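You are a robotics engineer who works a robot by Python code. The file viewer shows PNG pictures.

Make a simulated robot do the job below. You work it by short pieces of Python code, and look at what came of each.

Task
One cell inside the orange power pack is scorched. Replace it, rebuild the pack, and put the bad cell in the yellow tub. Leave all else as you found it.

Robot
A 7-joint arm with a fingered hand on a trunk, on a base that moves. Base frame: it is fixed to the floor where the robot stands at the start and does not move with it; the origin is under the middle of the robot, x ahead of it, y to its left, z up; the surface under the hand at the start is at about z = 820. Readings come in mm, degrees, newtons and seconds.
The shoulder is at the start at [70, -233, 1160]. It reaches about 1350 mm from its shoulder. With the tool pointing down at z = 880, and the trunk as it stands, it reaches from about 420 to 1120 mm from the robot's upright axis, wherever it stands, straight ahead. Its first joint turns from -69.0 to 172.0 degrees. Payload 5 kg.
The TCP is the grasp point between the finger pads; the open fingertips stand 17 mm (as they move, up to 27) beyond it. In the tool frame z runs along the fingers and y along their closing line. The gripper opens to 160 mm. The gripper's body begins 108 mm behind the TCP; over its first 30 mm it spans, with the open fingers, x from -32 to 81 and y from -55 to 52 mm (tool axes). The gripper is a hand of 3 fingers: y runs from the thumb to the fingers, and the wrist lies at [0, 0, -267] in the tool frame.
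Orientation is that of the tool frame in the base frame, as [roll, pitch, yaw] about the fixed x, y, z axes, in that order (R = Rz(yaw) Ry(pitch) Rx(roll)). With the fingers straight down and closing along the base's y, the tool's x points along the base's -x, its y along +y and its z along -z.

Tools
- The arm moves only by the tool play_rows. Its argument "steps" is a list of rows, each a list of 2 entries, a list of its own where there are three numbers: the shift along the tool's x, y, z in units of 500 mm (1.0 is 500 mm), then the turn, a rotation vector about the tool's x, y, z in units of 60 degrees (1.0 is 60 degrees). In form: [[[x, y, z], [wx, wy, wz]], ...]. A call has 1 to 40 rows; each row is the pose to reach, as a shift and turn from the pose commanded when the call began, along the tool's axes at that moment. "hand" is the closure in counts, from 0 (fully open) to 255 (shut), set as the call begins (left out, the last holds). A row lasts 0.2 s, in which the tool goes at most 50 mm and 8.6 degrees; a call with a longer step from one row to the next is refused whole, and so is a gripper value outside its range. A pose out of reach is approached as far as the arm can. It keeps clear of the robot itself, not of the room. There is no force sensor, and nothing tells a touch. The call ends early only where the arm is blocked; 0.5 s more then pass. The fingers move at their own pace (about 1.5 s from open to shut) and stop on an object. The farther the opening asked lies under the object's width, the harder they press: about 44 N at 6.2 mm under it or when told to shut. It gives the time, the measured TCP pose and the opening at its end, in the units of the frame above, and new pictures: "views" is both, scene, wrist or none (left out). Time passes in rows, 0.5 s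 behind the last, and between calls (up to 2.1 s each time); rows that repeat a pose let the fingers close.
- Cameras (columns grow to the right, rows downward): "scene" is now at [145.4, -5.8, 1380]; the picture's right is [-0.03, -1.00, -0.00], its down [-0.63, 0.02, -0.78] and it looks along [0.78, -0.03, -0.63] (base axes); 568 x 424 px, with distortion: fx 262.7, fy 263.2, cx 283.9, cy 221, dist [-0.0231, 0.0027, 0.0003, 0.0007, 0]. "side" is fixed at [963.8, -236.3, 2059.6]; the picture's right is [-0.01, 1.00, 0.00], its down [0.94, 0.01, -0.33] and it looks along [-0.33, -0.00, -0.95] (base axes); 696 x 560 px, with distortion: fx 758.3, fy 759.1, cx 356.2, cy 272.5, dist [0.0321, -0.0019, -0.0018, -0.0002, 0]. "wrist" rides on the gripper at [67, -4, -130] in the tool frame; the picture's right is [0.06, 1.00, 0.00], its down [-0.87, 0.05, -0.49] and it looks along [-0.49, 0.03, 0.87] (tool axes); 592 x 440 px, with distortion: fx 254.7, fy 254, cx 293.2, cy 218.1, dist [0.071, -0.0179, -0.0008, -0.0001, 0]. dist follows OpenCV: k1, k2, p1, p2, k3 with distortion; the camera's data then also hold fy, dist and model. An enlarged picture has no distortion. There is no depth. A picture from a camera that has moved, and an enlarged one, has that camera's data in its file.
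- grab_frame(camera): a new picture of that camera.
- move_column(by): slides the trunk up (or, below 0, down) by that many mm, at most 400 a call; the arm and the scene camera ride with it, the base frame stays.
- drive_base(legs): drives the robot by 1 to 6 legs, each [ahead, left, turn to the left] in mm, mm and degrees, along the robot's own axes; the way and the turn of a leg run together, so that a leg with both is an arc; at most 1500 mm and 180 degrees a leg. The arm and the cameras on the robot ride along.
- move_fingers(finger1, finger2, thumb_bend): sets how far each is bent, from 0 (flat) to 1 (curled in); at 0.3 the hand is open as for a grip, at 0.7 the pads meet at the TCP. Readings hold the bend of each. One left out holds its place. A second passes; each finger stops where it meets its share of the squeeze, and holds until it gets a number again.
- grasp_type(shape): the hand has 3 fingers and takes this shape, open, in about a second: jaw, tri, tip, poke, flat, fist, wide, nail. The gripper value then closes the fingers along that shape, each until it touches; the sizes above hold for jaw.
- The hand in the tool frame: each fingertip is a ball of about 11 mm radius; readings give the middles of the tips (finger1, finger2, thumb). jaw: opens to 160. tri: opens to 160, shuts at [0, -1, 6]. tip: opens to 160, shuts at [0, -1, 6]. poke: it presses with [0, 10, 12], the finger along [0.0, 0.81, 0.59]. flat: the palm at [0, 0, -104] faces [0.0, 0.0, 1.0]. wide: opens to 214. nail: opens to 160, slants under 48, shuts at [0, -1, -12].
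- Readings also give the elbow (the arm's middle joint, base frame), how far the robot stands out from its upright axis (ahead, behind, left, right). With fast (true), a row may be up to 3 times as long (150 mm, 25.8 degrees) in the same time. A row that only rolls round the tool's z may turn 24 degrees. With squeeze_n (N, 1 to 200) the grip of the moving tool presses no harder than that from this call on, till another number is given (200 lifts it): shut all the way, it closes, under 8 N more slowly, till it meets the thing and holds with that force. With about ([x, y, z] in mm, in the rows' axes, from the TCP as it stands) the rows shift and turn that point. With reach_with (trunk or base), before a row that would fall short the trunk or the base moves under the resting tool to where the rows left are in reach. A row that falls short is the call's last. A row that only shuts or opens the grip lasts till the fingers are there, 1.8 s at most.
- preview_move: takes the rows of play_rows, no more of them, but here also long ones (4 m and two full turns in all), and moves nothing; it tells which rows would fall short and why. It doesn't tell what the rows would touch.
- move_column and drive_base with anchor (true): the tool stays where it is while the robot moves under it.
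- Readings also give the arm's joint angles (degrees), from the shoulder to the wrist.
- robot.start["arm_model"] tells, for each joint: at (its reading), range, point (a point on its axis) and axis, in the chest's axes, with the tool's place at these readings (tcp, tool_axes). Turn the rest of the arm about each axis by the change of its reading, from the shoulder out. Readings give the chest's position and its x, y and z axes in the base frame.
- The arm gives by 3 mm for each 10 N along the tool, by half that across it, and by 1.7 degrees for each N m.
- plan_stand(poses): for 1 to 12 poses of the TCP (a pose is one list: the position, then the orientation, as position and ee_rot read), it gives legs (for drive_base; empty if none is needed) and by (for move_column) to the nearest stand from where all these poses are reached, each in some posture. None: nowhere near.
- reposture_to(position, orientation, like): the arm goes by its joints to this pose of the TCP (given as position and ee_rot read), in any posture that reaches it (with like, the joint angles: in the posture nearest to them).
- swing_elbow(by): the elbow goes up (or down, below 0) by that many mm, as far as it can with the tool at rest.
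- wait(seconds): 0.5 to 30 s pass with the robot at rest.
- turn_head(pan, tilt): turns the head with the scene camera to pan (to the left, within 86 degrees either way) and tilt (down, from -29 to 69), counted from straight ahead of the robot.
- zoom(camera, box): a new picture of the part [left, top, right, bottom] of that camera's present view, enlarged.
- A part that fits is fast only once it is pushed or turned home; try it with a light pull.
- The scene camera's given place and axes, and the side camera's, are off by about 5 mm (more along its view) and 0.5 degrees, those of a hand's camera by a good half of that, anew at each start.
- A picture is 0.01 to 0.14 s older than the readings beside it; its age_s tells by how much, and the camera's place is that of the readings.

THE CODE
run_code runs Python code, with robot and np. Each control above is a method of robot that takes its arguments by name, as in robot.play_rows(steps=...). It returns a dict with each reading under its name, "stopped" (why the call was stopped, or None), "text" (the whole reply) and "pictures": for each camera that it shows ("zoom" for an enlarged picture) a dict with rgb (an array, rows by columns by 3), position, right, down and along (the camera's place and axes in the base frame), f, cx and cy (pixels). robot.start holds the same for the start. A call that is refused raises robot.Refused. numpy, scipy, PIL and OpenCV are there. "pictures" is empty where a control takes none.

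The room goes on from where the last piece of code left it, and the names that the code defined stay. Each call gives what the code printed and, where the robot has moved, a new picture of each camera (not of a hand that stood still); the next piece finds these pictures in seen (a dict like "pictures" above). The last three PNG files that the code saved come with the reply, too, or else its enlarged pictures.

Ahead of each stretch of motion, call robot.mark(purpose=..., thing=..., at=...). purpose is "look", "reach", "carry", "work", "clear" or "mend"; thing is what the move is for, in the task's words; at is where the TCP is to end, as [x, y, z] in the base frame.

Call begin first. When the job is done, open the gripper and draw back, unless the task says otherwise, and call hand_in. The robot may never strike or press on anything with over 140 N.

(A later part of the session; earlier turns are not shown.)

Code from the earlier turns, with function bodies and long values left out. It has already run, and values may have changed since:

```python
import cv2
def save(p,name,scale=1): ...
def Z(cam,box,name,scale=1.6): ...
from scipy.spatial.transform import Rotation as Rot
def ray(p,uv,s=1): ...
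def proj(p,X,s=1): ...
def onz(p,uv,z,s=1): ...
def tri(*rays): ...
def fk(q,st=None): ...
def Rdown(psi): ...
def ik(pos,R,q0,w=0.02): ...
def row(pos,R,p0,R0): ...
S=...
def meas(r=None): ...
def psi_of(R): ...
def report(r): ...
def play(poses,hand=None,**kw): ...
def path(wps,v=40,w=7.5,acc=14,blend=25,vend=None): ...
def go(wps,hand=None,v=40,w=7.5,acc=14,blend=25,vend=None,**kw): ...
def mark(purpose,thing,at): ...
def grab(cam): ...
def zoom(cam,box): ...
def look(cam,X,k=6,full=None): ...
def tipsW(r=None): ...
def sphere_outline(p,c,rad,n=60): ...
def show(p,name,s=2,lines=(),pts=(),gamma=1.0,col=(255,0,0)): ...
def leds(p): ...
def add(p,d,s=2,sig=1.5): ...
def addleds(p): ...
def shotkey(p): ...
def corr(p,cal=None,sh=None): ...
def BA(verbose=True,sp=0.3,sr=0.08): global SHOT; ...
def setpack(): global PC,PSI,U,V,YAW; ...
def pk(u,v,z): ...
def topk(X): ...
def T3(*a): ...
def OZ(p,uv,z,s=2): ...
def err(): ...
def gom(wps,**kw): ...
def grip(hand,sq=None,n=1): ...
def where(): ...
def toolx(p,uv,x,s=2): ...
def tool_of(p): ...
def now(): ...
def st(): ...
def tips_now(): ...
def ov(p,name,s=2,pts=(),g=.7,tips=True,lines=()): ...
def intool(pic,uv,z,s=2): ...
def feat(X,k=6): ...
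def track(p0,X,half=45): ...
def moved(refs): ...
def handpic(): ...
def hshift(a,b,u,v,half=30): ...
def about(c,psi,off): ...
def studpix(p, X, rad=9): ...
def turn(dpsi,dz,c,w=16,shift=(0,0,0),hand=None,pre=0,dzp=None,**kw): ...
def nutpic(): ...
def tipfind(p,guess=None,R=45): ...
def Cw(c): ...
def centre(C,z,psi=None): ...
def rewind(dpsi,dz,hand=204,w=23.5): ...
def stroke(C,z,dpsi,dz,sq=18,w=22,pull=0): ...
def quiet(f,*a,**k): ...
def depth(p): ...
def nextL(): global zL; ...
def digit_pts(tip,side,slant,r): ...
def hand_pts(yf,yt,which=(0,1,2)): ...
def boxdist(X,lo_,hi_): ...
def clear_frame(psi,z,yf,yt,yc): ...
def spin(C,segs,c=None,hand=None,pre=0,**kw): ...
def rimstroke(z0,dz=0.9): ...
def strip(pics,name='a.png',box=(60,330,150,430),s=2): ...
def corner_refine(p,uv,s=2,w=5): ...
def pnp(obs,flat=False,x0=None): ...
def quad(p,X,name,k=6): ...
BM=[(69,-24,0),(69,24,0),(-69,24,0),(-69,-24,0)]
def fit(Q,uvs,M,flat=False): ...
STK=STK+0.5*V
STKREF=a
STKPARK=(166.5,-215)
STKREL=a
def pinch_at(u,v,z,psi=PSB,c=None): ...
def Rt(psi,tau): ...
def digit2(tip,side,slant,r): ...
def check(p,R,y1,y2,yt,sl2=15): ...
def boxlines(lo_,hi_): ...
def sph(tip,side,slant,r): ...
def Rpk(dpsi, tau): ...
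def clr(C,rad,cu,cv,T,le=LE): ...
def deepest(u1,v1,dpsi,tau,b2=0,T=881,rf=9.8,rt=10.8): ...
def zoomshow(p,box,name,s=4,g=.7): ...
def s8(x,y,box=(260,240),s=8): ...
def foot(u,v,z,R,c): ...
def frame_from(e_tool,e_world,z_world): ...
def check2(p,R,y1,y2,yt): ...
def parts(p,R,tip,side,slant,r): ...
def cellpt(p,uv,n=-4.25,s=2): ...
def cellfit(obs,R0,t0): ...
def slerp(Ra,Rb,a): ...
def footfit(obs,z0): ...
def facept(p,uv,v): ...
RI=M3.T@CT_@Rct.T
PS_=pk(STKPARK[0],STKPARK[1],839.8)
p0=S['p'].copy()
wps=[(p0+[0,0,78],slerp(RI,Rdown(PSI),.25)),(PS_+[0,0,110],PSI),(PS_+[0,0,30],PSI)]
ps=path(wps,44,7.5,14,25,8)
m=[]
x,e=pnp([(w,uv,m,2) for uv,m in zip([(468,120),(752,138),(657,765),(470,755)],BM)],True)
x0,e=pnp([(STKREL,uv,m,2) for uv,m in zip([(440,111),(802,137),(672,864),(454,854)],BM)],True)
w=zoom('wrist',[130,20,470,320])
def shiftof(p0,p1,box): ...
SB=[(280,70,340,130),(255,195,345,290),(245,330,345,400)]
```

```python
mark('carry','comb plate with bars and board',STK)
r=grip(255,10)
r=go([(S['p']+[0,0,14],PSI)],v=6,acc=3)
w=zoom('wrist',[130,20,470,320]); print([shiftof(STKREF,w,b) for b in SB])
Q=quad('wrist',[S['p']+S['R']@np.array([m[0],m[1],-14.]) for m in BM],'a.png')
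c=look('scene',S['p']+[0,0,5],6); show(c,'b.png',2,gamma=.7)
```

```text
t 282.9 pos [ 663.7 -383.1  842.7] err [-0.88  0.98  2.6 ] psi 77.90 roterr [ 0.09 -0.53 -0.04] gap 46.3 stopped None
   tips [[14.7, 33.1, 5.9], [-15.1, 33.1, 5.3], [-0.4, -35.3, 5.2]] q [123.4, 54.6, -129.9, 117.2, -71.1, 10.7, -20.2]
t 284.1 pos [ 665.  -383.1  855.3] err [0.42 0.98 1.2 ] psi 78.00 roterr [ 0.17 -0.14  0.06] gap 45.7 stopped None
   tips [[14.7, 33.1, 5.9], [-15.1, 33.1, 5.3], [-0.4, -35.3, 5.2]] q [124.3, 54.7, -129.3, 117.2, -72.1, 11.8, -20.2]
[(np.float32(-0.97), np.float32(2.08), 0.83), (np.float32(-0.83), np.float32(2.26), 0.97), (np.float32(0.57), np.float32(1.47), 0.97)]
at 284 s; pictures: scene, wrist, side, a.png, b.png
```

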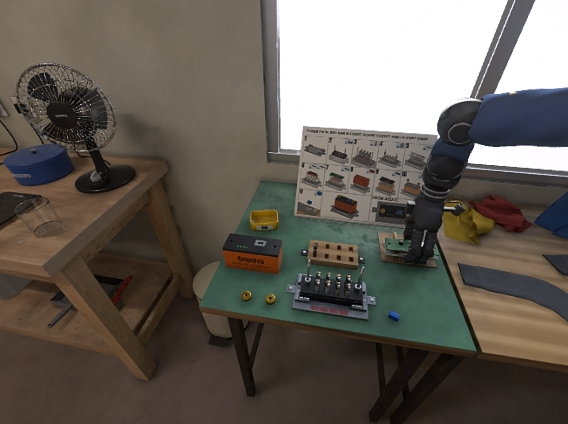

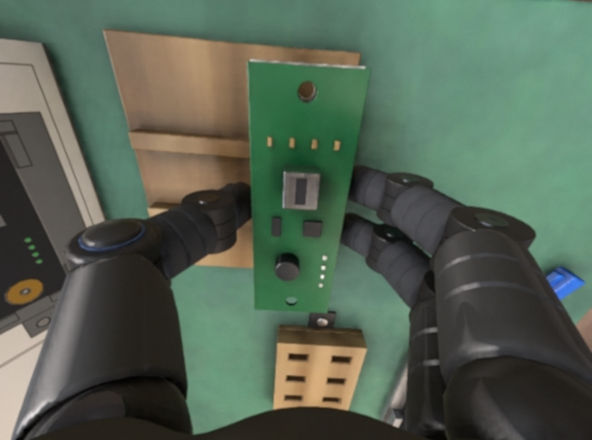

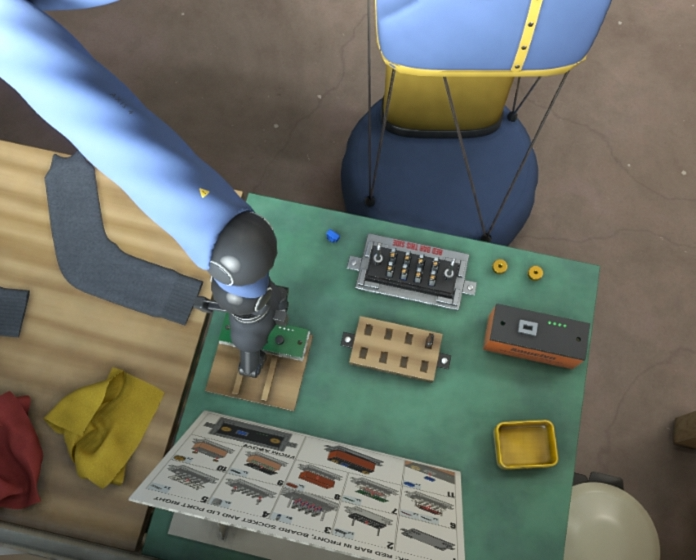

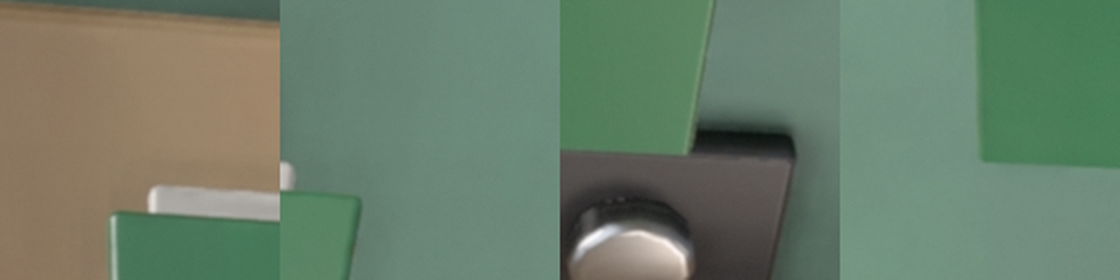

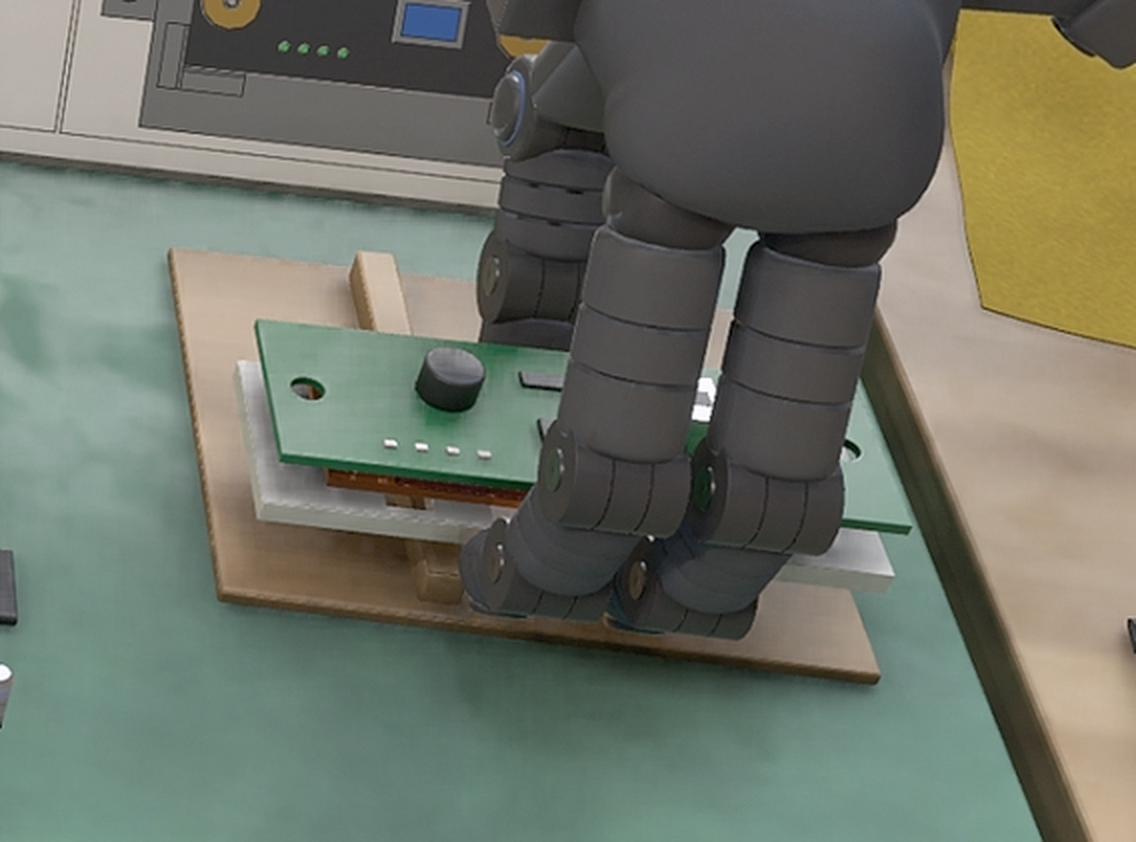

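```python
def blob(p,X,rad=9,thr=None):
    q=corr(p); u,v=proj(q,X)[0]; g=p['rgb'].astype(float).mean(2); yy,xx=np.mgrid[:g.shape[0],:g.shape[1]]
    return u,v,g,xx,yy
tipsX=[pk(-1,59.1,935.6),pk(-1,-60.9,935.6)]
Q=quad('scene',tipsX,'a.png'); Q2=quad('side',tipsX,'b.png')
```

```text
at 284 s; pictures: a.png, b.png
```

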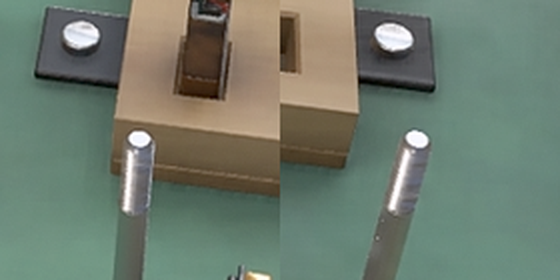

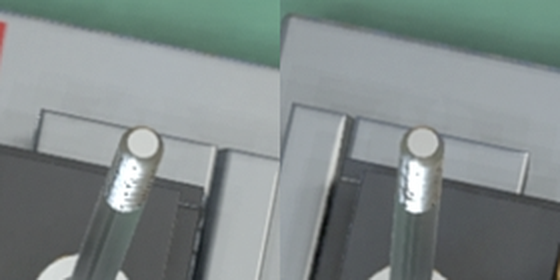

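```python
TL=T3((Q[0],(139,138)),(Q2[0],(143,142))); TR=T3((Q[1],(417-280,138)),(Q2[1],(423-280,141))); print(TL,TR)
mid=(TL[0]+TR[0])/2; yaw=np.degrees(np.arctan2(-(TL[0]-TR[0])[0],(TL[0]-TR[0])[1])); print(mid,yaw)
print('side only',OZ(Q2[0],(143,142),935.6),OZ(Q2[1],(143,141),935.6))
P1=pk(-0.65+mid[0]+0.3,0.09+mid[1]-0.6,950); p0=S['p'].copy()
wps=[(p0+[0,0,112],PSI),(P1+[0,0,16],PSI),(P1,PSI)]
ps=path(wps,32,7.5,8,30,4)
print([ (round(topk(p_)[0]),round(topk(p_)[1]),round(p_[2])) for p_,_ in ps])
r=play(ps); st()
w=zoom('wrist',[130,20,470,320]); print([shiftof(STKREF,w,b) for b in SB])
wh=zoom('wrist',[270,55,345,125]); show(wh,'a.png',2,gamma=.6)
c=look('scene',pk(0,0,935),5); show(c,'b.png',2,gamma=.7)
s=look('side',pk(0,0,940),6); show(s,'c.png',1.5,gamma=.7)
```

```text
(array([ -0.73,  59.46, 935.7 ]), [0.03, 0.03]) (array([ -0.83, -60.42, 935.88]), [0.03, 0.03])
[ -0.78  -0.48 935.79] -0.04840955791592868
side only [ -0.76  59.49 935.6 ] [ -0.93 -60.4  935.6 ]
[(167, -215, 859), (167, -215, 872), (167, -215, 893), (167, -215, 921), (165, -213, 951), (150, -193, 966), (131, -169, 966), (112, -145, 966), (93, -121, 966), (74, -96, 966), (55, -73, 966), (39, -53, 966), (26, -35, 966), (14, -21, 966), (5, -9, 963), (-1, -2, 960), (-1, -1, 953), (-1, -1, 950)]
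t 288.1 pos [ 545.4 -139.4  949.6] err [ 0.01  0.36 -0.4 ] psi 78.00 roterr [ 0.17 -0.14  0.06] gap 45.7 stopped None
   tips [[14.7, 33.1, 5.9], [-15.1, 33.1, 5.3], [-0.4, -35.3, 5.2]] q [129.5, 35.9, -116.5, 134.3, -66.9, 20.8, 17.3]
settled TCP in pack [ -0.68  -0.33 948.97] cmd [ -1.13  -0.99 950.  ] psi-PSI 0.13 tilt [-0.07 -0.27]
[(np.float32(-0.91), np.float32(2.42), 0.77), (np.float32(-1.16), np.float32(1.73), 0.97), (np.float32(0.03), np.float32(1.51), 0.98)]
at 288 s; pictures: scene, wrist, side, a.png, b.png, c.png
```

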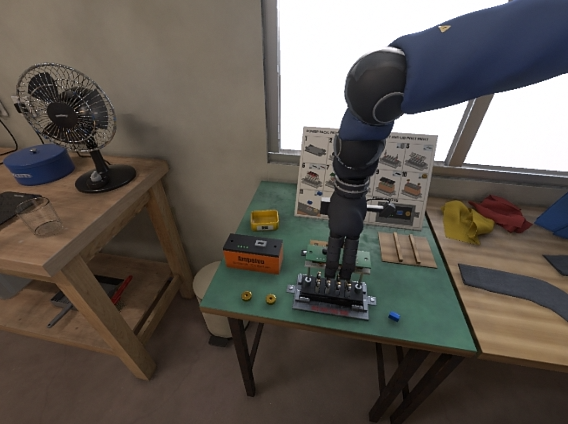

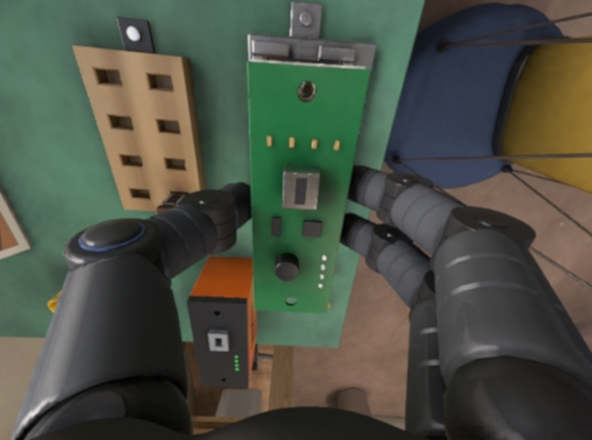

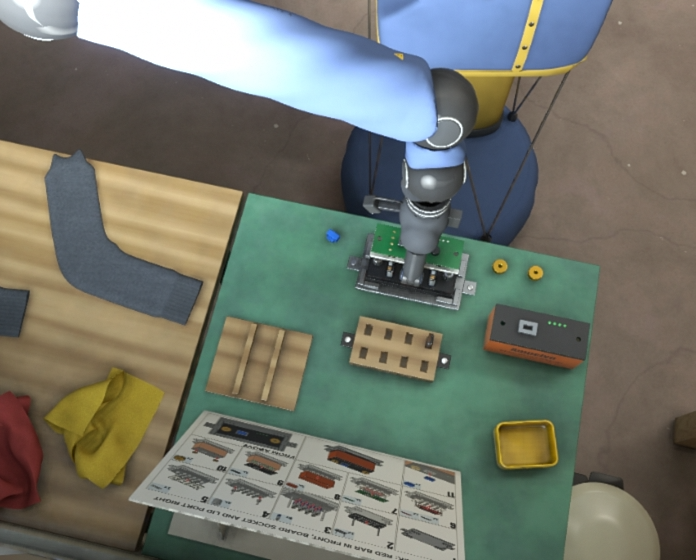

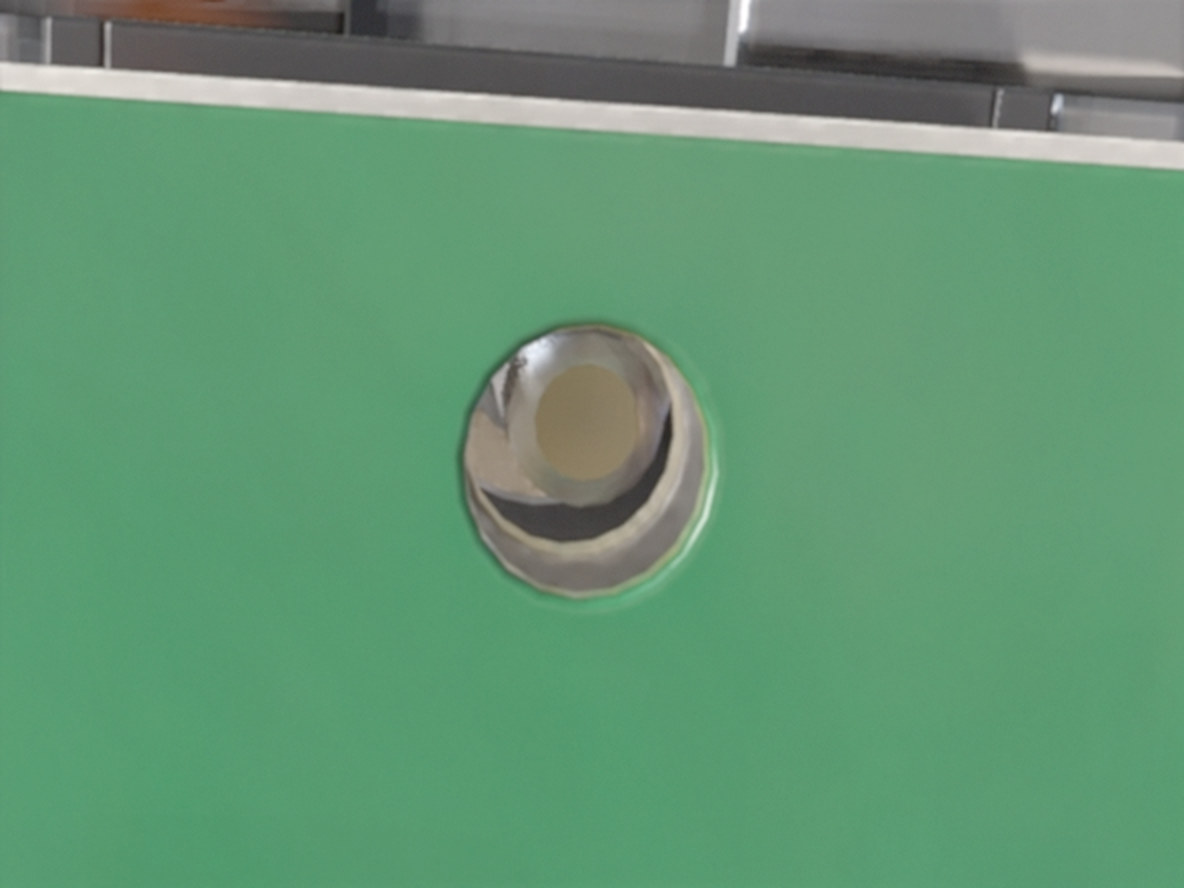

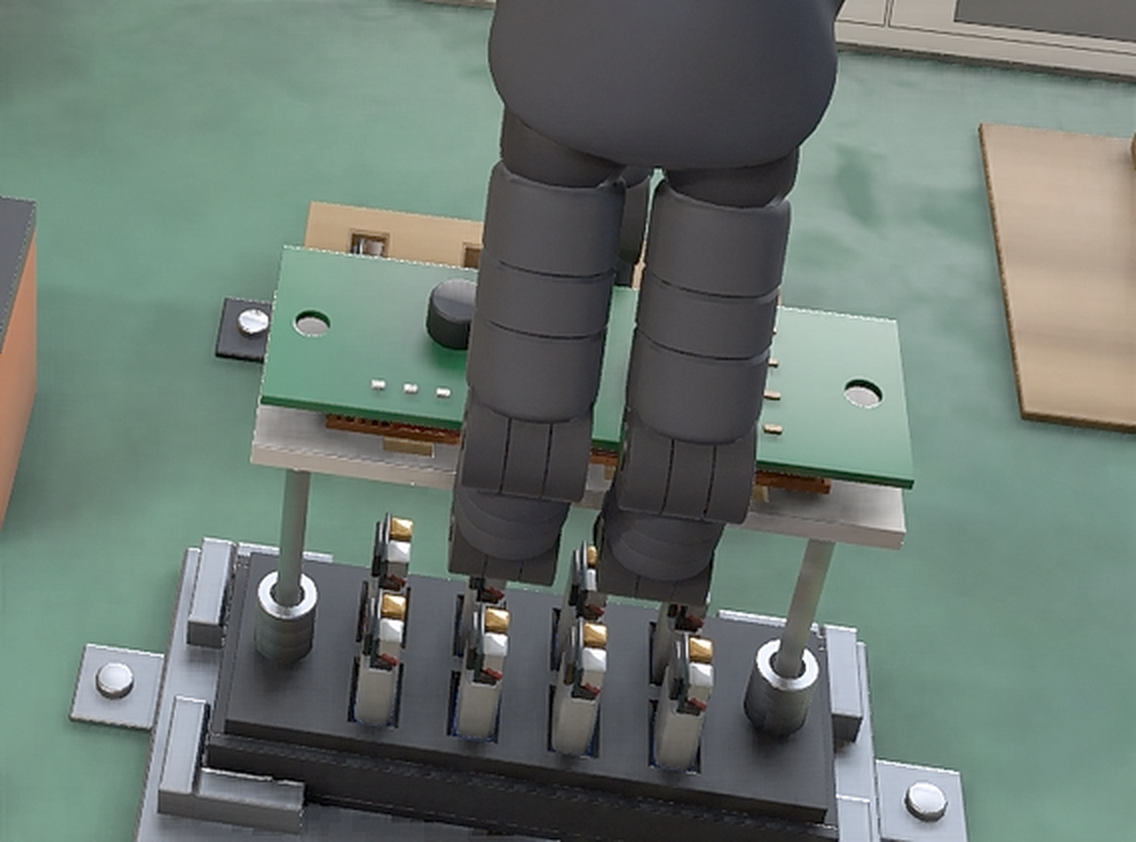

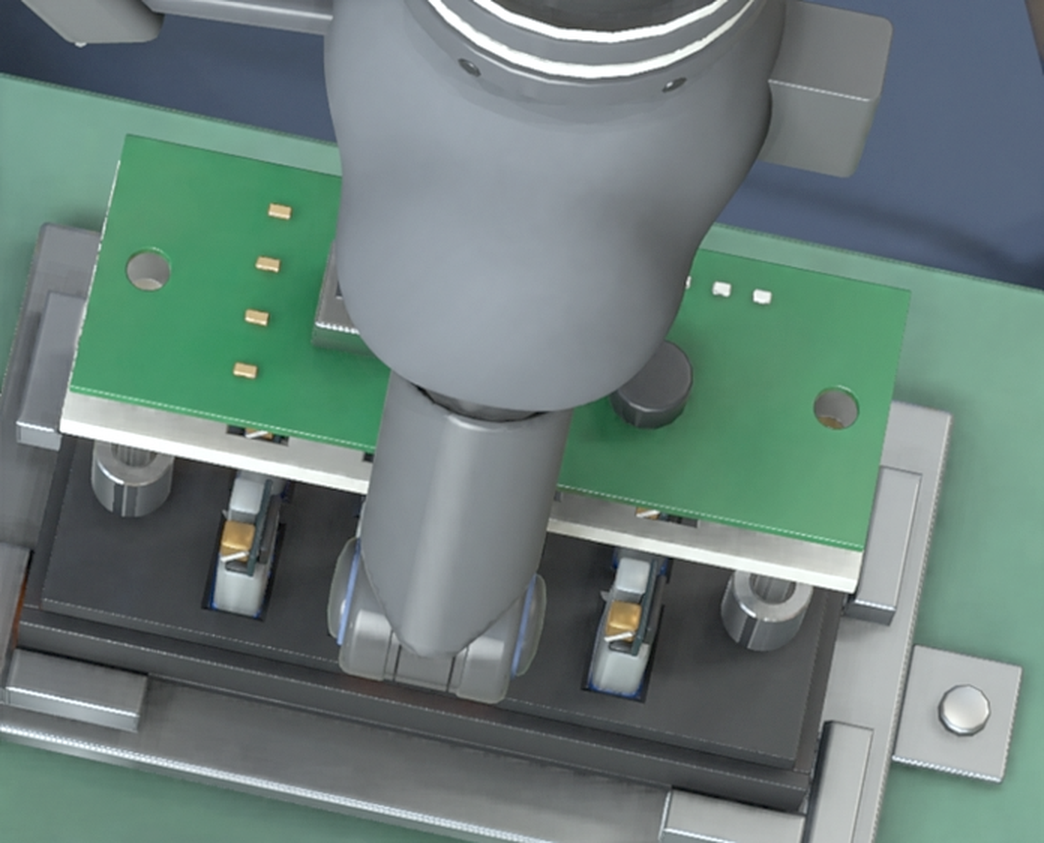

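```python
s15=lambda x,y:((x+.5)*2/1.5-.5,(y+.5)*2/1.5-.5)
HL=T3((c,(312,323)),(s,s15(836,408))); HR=T3((c,(863,393)),(s,s15(149,269))); print('board holes',HL,HR)
for nme,a,b_ in (('farL',(284,245),(863,549)),('farR',(896,320),(70,388))): print(nme,T3((c,a),(s,s15(*b_))))
for nme,a,b_ in (('nearL',(260,402),(910,291)),('nearR',(913,483),(126,134))): print(nme,T3((c,a),(s,s15(*b_))))
zt=(HL[0][2]+HR[0][2])/2-20
print('comb top z',zt,'near',OZ(c,(253,447),zt),OZ(c,(904,531),zt),'far',OZ(s,s15(856,580),zt),OZ(s,s15(62,420),zt))
```

```text
board holes (array([ -0.42,  59.2 , 962.92]), [0.02, 0.02]) (array([  0.26, -60.62, 962.31]), [0.06, 0.06])
farL (array([ 23.62,  68.15, 962.84]), [0.03, 0.03])
farR (array([ 24.5 , -69.26, 962.15]), [0.06, 0.06])
nearL (array([-24.89,  67.92, 961.5 ]), [0.03, 0.03])
nearR (array([-23.6 , -69.64, 961.72]), [0.05, 0.05])
comb top z 942.6179359600262 near [-20.99  69.01 942.62] [-19.95 -71.78 942.62] far [ 22.01  69.43 942.62] [ 23.44 -70.37 942.62]
at 288 s; pictures: none, as the robot has not moved
```

```python
PSK=PSI-0.5; P2=S['p']-0.5*U+0.2*V
r=play([(P2+[0,0,-dz],Rdown(PSK)) for dz in (1.5,3.5,5.5,7.5,9.5,12,15)]); st()
w=zoom('wrist',[130,20,470,320]); print([shiftof(STKREF,w,b) for b in SB])
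wh=zoom('wrist',[270,55,345,125]); show(wh,'a.png',1,gamma=.6)
c=look('scene',pk(0,0,925),5); show(c,'b.png',2,gamma=.7)
```

```text
t 289.8 pos [ 544.9 -138.2  934.8] err [-0.04  1.26 -0.2 ] psi 77.40 roterr [ 0.17 -0.14 -0.04] gap 45.7 stopped None
   tips [[14.7, 33.1, 5.9], [-15.1, 33.1, 5.3], [-0.4, -35.3, 5.2]] q [128.7, 35.6, -117.4, 134.5, -66.1, 19.3, 18.1]
settled TCP in pack [ -1.21  -0.54 935.76] cmd [ -1.63  -0.79 935.  ] psi-PSI -0.37 tilt [ 0.11 -0.21]
[(np.float32(-0.33), np.float32(3.33), 0.81), (np.float32(-1.17), np.float32(1.7), 0.97), (np.float32(0.0), np.float32(1.5), 0.98)]
at 290 s; pictures: scene, wrist, side, a.png, b.png
```

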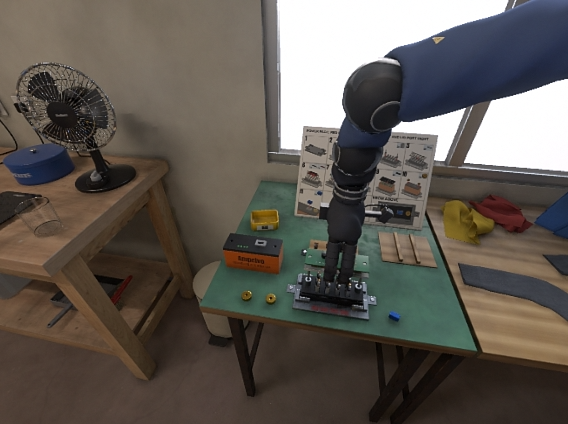

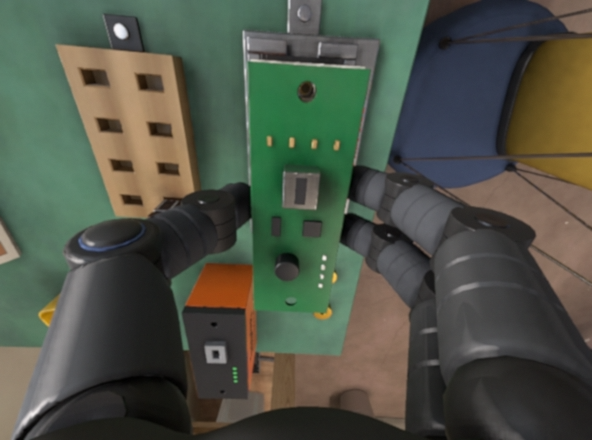

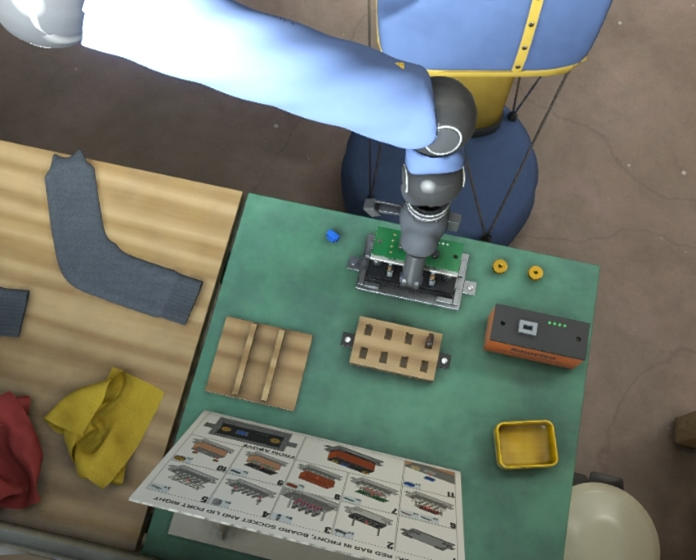

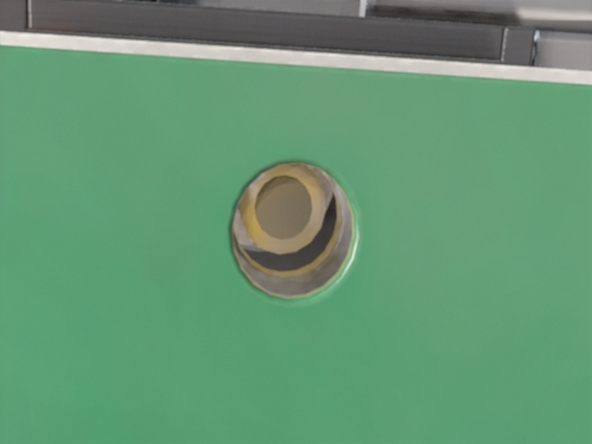

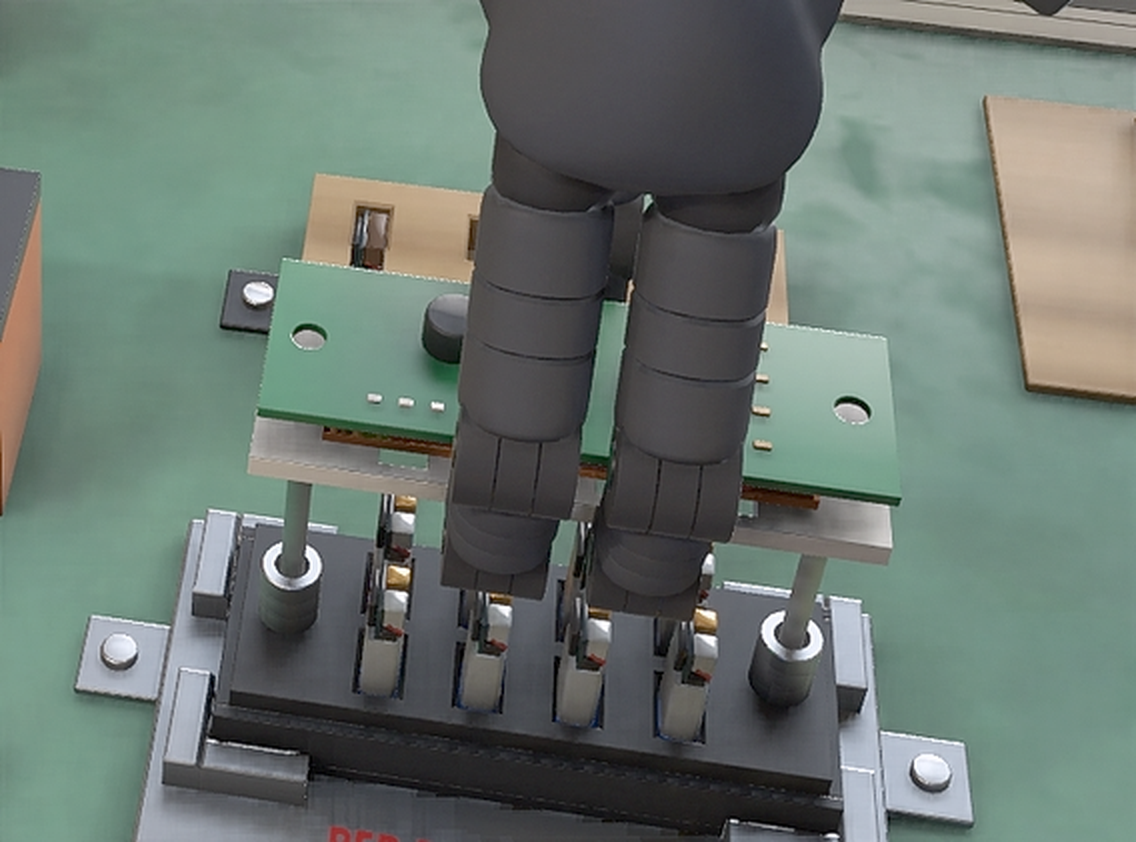

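```python
P2=S['p']+0.2*U-0.5*V; z0=P2[2]
zs=[932,929,926,923,920,915,909,903,898,894.5,893]
r=play([(np.r_[P2[:2],z],Rdown(PSK)) for z in zs]); st()
w=zoom('wrist',[130,20,470,320]); print([shiftof(STKREF,w,b) for b in SB])
wh=zoom('wrist',[270,55,345,125]); show(wh,'a.png',1,gamma=.6)
c=look('scene',pk(0,0,890),6); show(c,'b.png',2,gamma=.7)
s=look('side',pk(0,0,890),6); show(s,'c.png',1.5,gamma=.7)
```

```text
t 292.2 pos [ 546.4 -139.   892.3] err [ 1.37  0.99 -0.7 ] psi 77.40 roterr [ 0.15 -0.24 -0.04] gap 45.6 stopped None
   tips [[15.2, 33.0, 6.7], [-15.4, 32.1, 5.3], [-0.4, -35.3, 5.2]] q [124.8, 35.0, -119.3, 134.8, -64.9, 14.0, 18.2]
settled TCP in pack [ -0.37  -1.35 891.25] cmd [ -1.43  -1.29 893.  ] psi-PSI -0.36 tilt [ 0.03 -0.1 ]
[(np.float32(-44.89), np.float32(204.3), 0.54), (np.float32(-2.88), np.float32(0.03), 0.94), (np.float32(-1.18), np.float32(4.75), 0.96)]
at 292 s; pictures: scene, wrist, side, a.png, b.png, c.png
```

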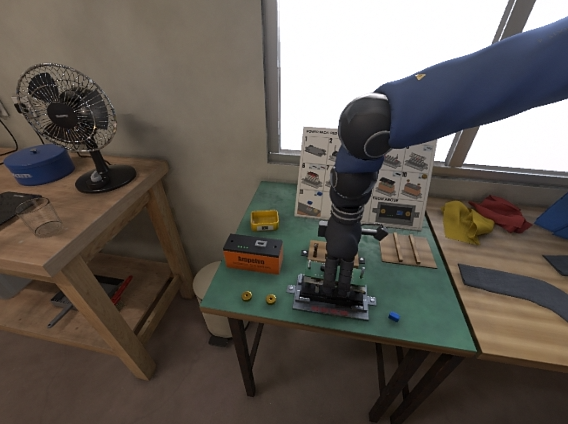

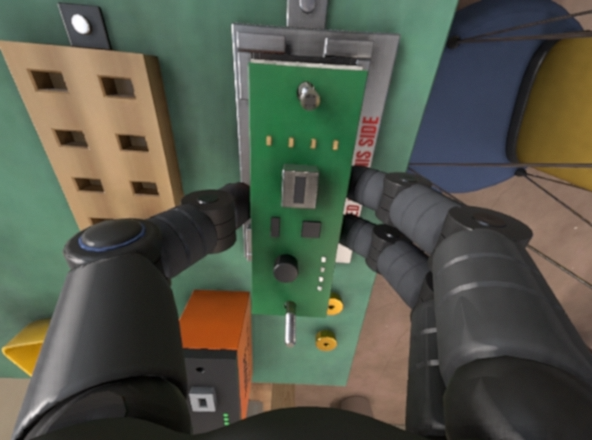

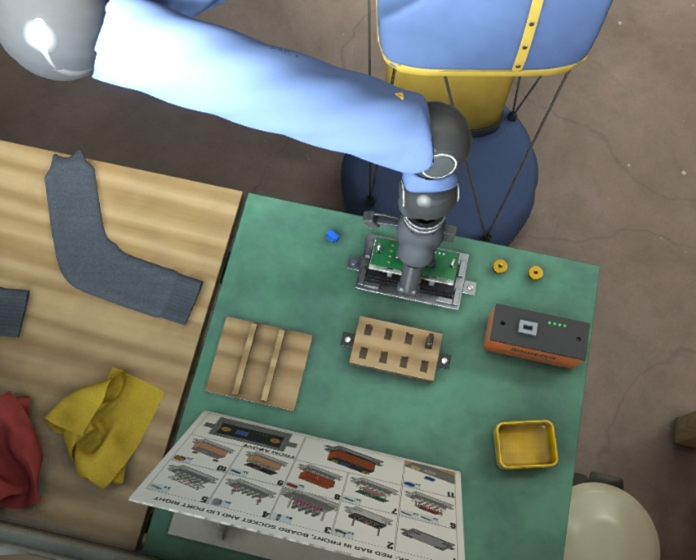

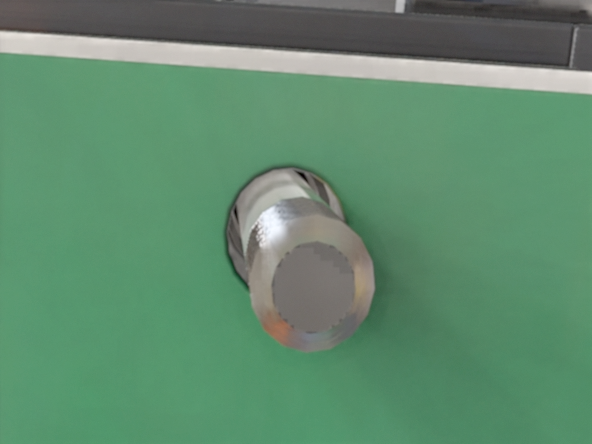

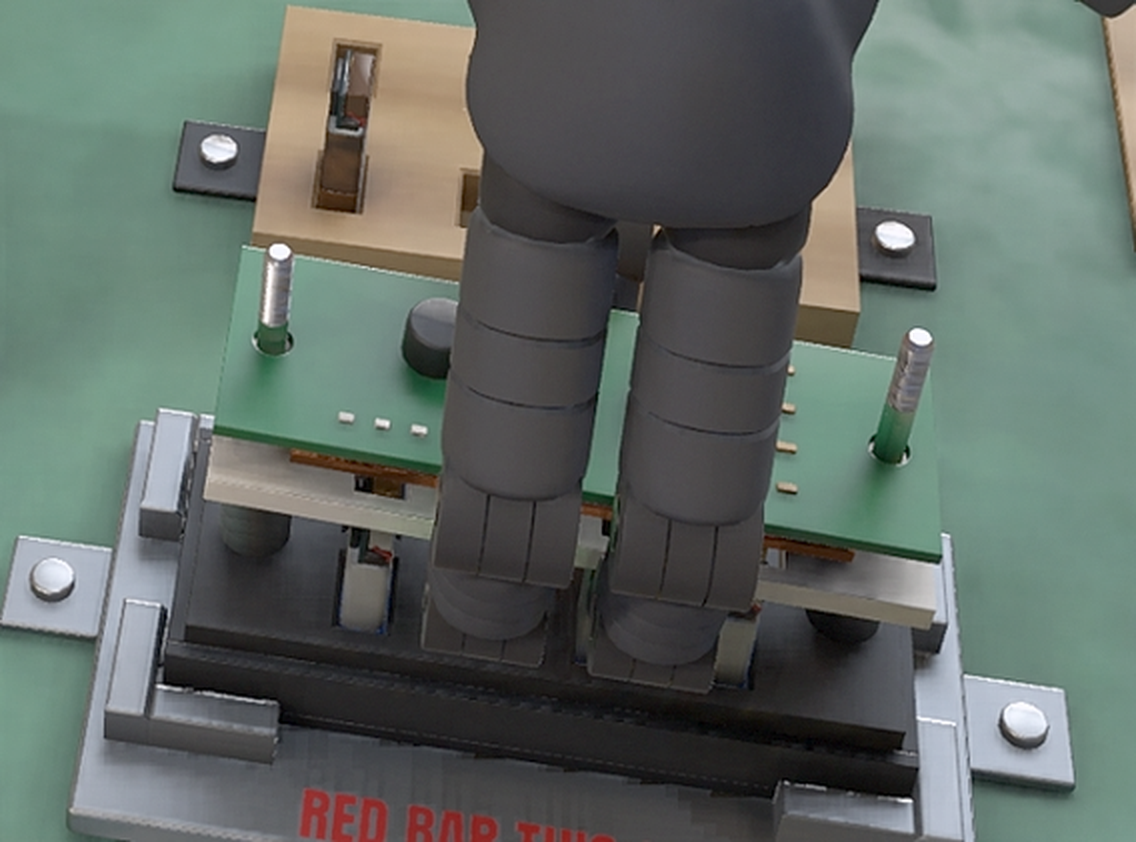

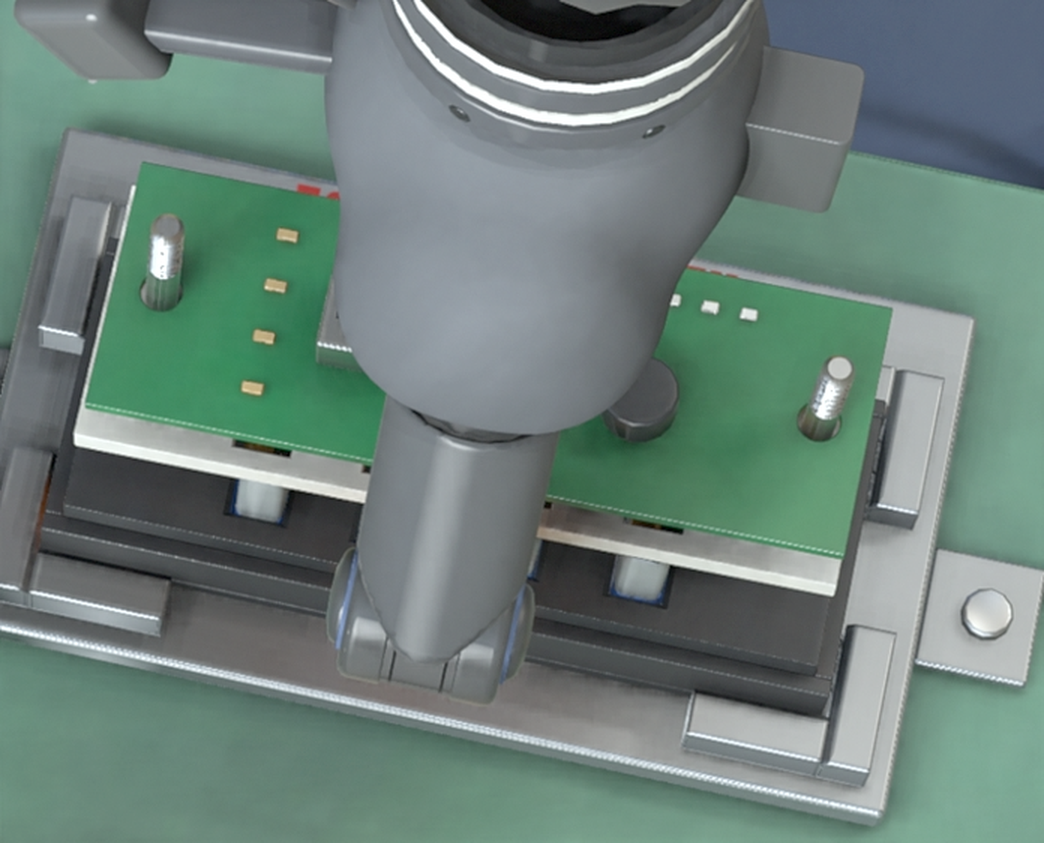

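```python
def corners(c,s,cs,ss):
    out={}
    for k in cs:
        if k in ss: out[k]=T3((c,cs[k]),(s,s15(*ss[k]))); print(k,out[k])
    return out
B=corners(c,s,{'farL':(243,246),'nearL':(213,430),'nearR':(941,556),'hL':(272,343),'hR':(889,450)},{'farL':(843,553),'nearL':(892,309),'nearR':(141,162),'hL':(820,423),'hR':(161,294)})
for z in (888,890,892):
    print(z,'near',OZ(c,(205,482),z),OZ(c,(936,611),z),'far',OZ(s,s15(836,583),z),OZ(s,s15(76,434),z))
print(OZ(s,s15(839,369),935.7),OZ(s,s15(168,227),935.7))
w_=zoom('wrist',[130,20,470,320]); show(w_,'a.png',2,gamma=.7)
cz=look('scene',pk(-20,36,880),6); zoomshow(cz,(200,150,370,290),'b.png',6,.6)
```

```text
farL (array([ 24.08,  67.8 , 909.73]), [0.09, 0.09])
nearL (array([-23.55,  68.2 , 908.76]), [0.17, 0.17])
nearR (array([-23.96, -69.22, 902.58]), [0.06, 0.06])
hL (array([  0.51,  59.43, 908.47]), [0.22, 0.22])
hR (array([  0.12, -60.6 , 902.42]), [0.18, 0.18])
888 near [-19.55  69.15 888.  ] [-25.25 -70.88 888.  ] far [ 22.34  69.13 888.  ] [ 24.68 -70.46 888.  ]
890 near [-21.16  69.04 890.  ] [-26.83 -70.42 890.  ] far [ 23.03  69.   890.  ] [ 25.36 -70.35 890.  ]
892 near [-22.77  68.93 892.  ] [-28.42 -69.96 892.  ] far [ 23.72  68.86 892.  ] [ 26.05 -70.25 892.  ]
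[  0.04  59.47 935.7 ] [ -0.11 -60.37 935.7 ]
at 292 s; pictures: a.png, b.png
```

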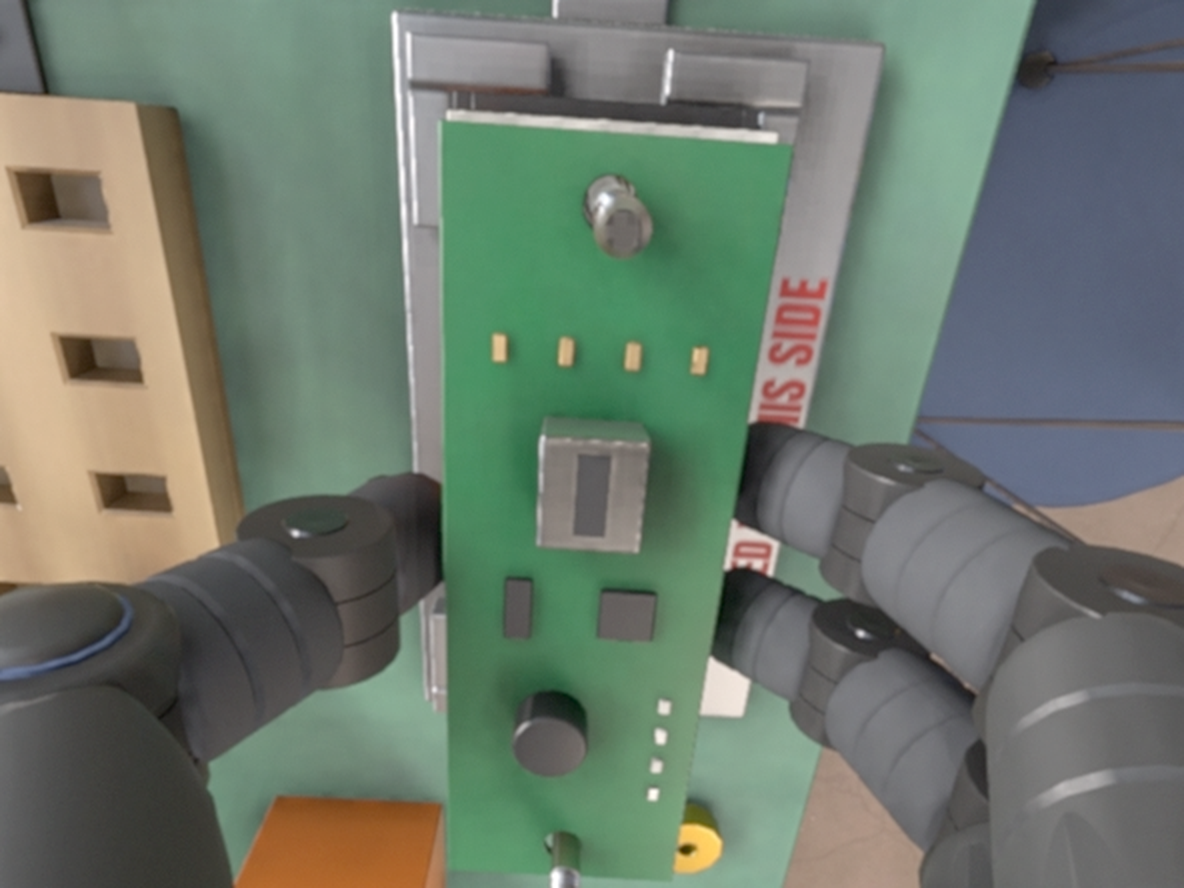

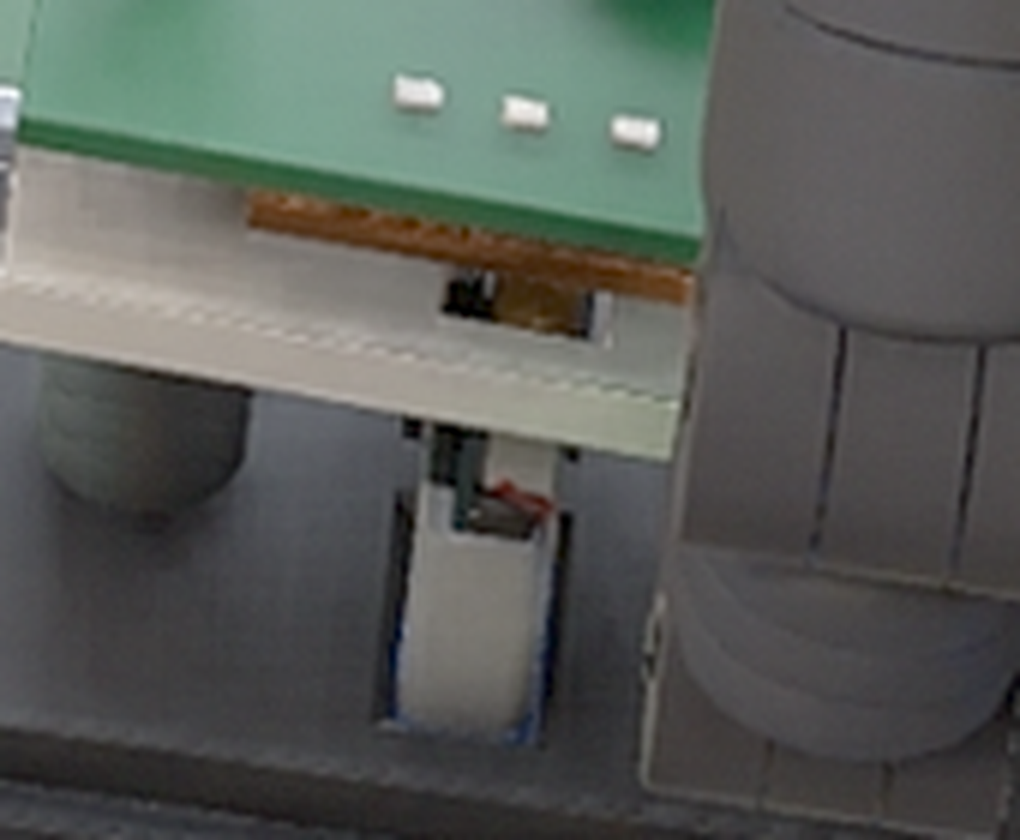

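```python
def rotU(a): return Rot.from_rotvec(np.radians(a)*U).as_matrix()
def rotV(a): return Rot.from_rotvec(np.radians(a)*V).as_matrix()
mark('mend','comb plate with bars and board',S['p']+V)
R0=S['R'].copy(); p0=S['p'].copy()
r=play([(p0+(0.9*V-0.15*U)*a,rotU(-2.9*b_)@R0) for a,b_ in ((.7,0.1),(1,.4),(1,.75),(1,1))]); st()
w=zoom('wrist',[130,20,470,320]); print([shiftof(w_,w,b) for b in SB])
wh=zoom('wrist',[270,55,345,125]); show(wh,'a.png',1,gamma=.6)
c=look('scene',pk(0,0,890),6); show(c,'b.png',2,gamma=.7)
s=look('side',pk(0,0,890),6); show(s,'c.png',1.5,gamma=.7)
```

```text
t 293.3 pos [ 546.1 -138.7  893.4] err [1.03 0.38 0.4 ] psi 77.60 roterr [ 0.2  -0.02  0.16] gap 45.8 stopped None
   tips [[15.2, 33.0, 6.7], [-15.4, 32.1, 5.3], [-0.4, -35.3, 5.2]] q [124.9, 32.5, -119.3, 133.9, -66.5, 15.5, 18.9]
settled TCP in pack [  0.46  -0.33 892.71] cmd [ -1.58  -0.39 893.  ] psi-PSI -0.36 tilt [-2.97  0.46]
[(np.float32(-0.24), np.float32(-6.36), 0.61), (np.float32(-0.12), np.float32(-2.87), 0.98), (np.float32(0.12), np.float32(-1.7), 0.98)]
at 293 s; pictures: scene, wrist, side, a.png, b.png, c.png
```

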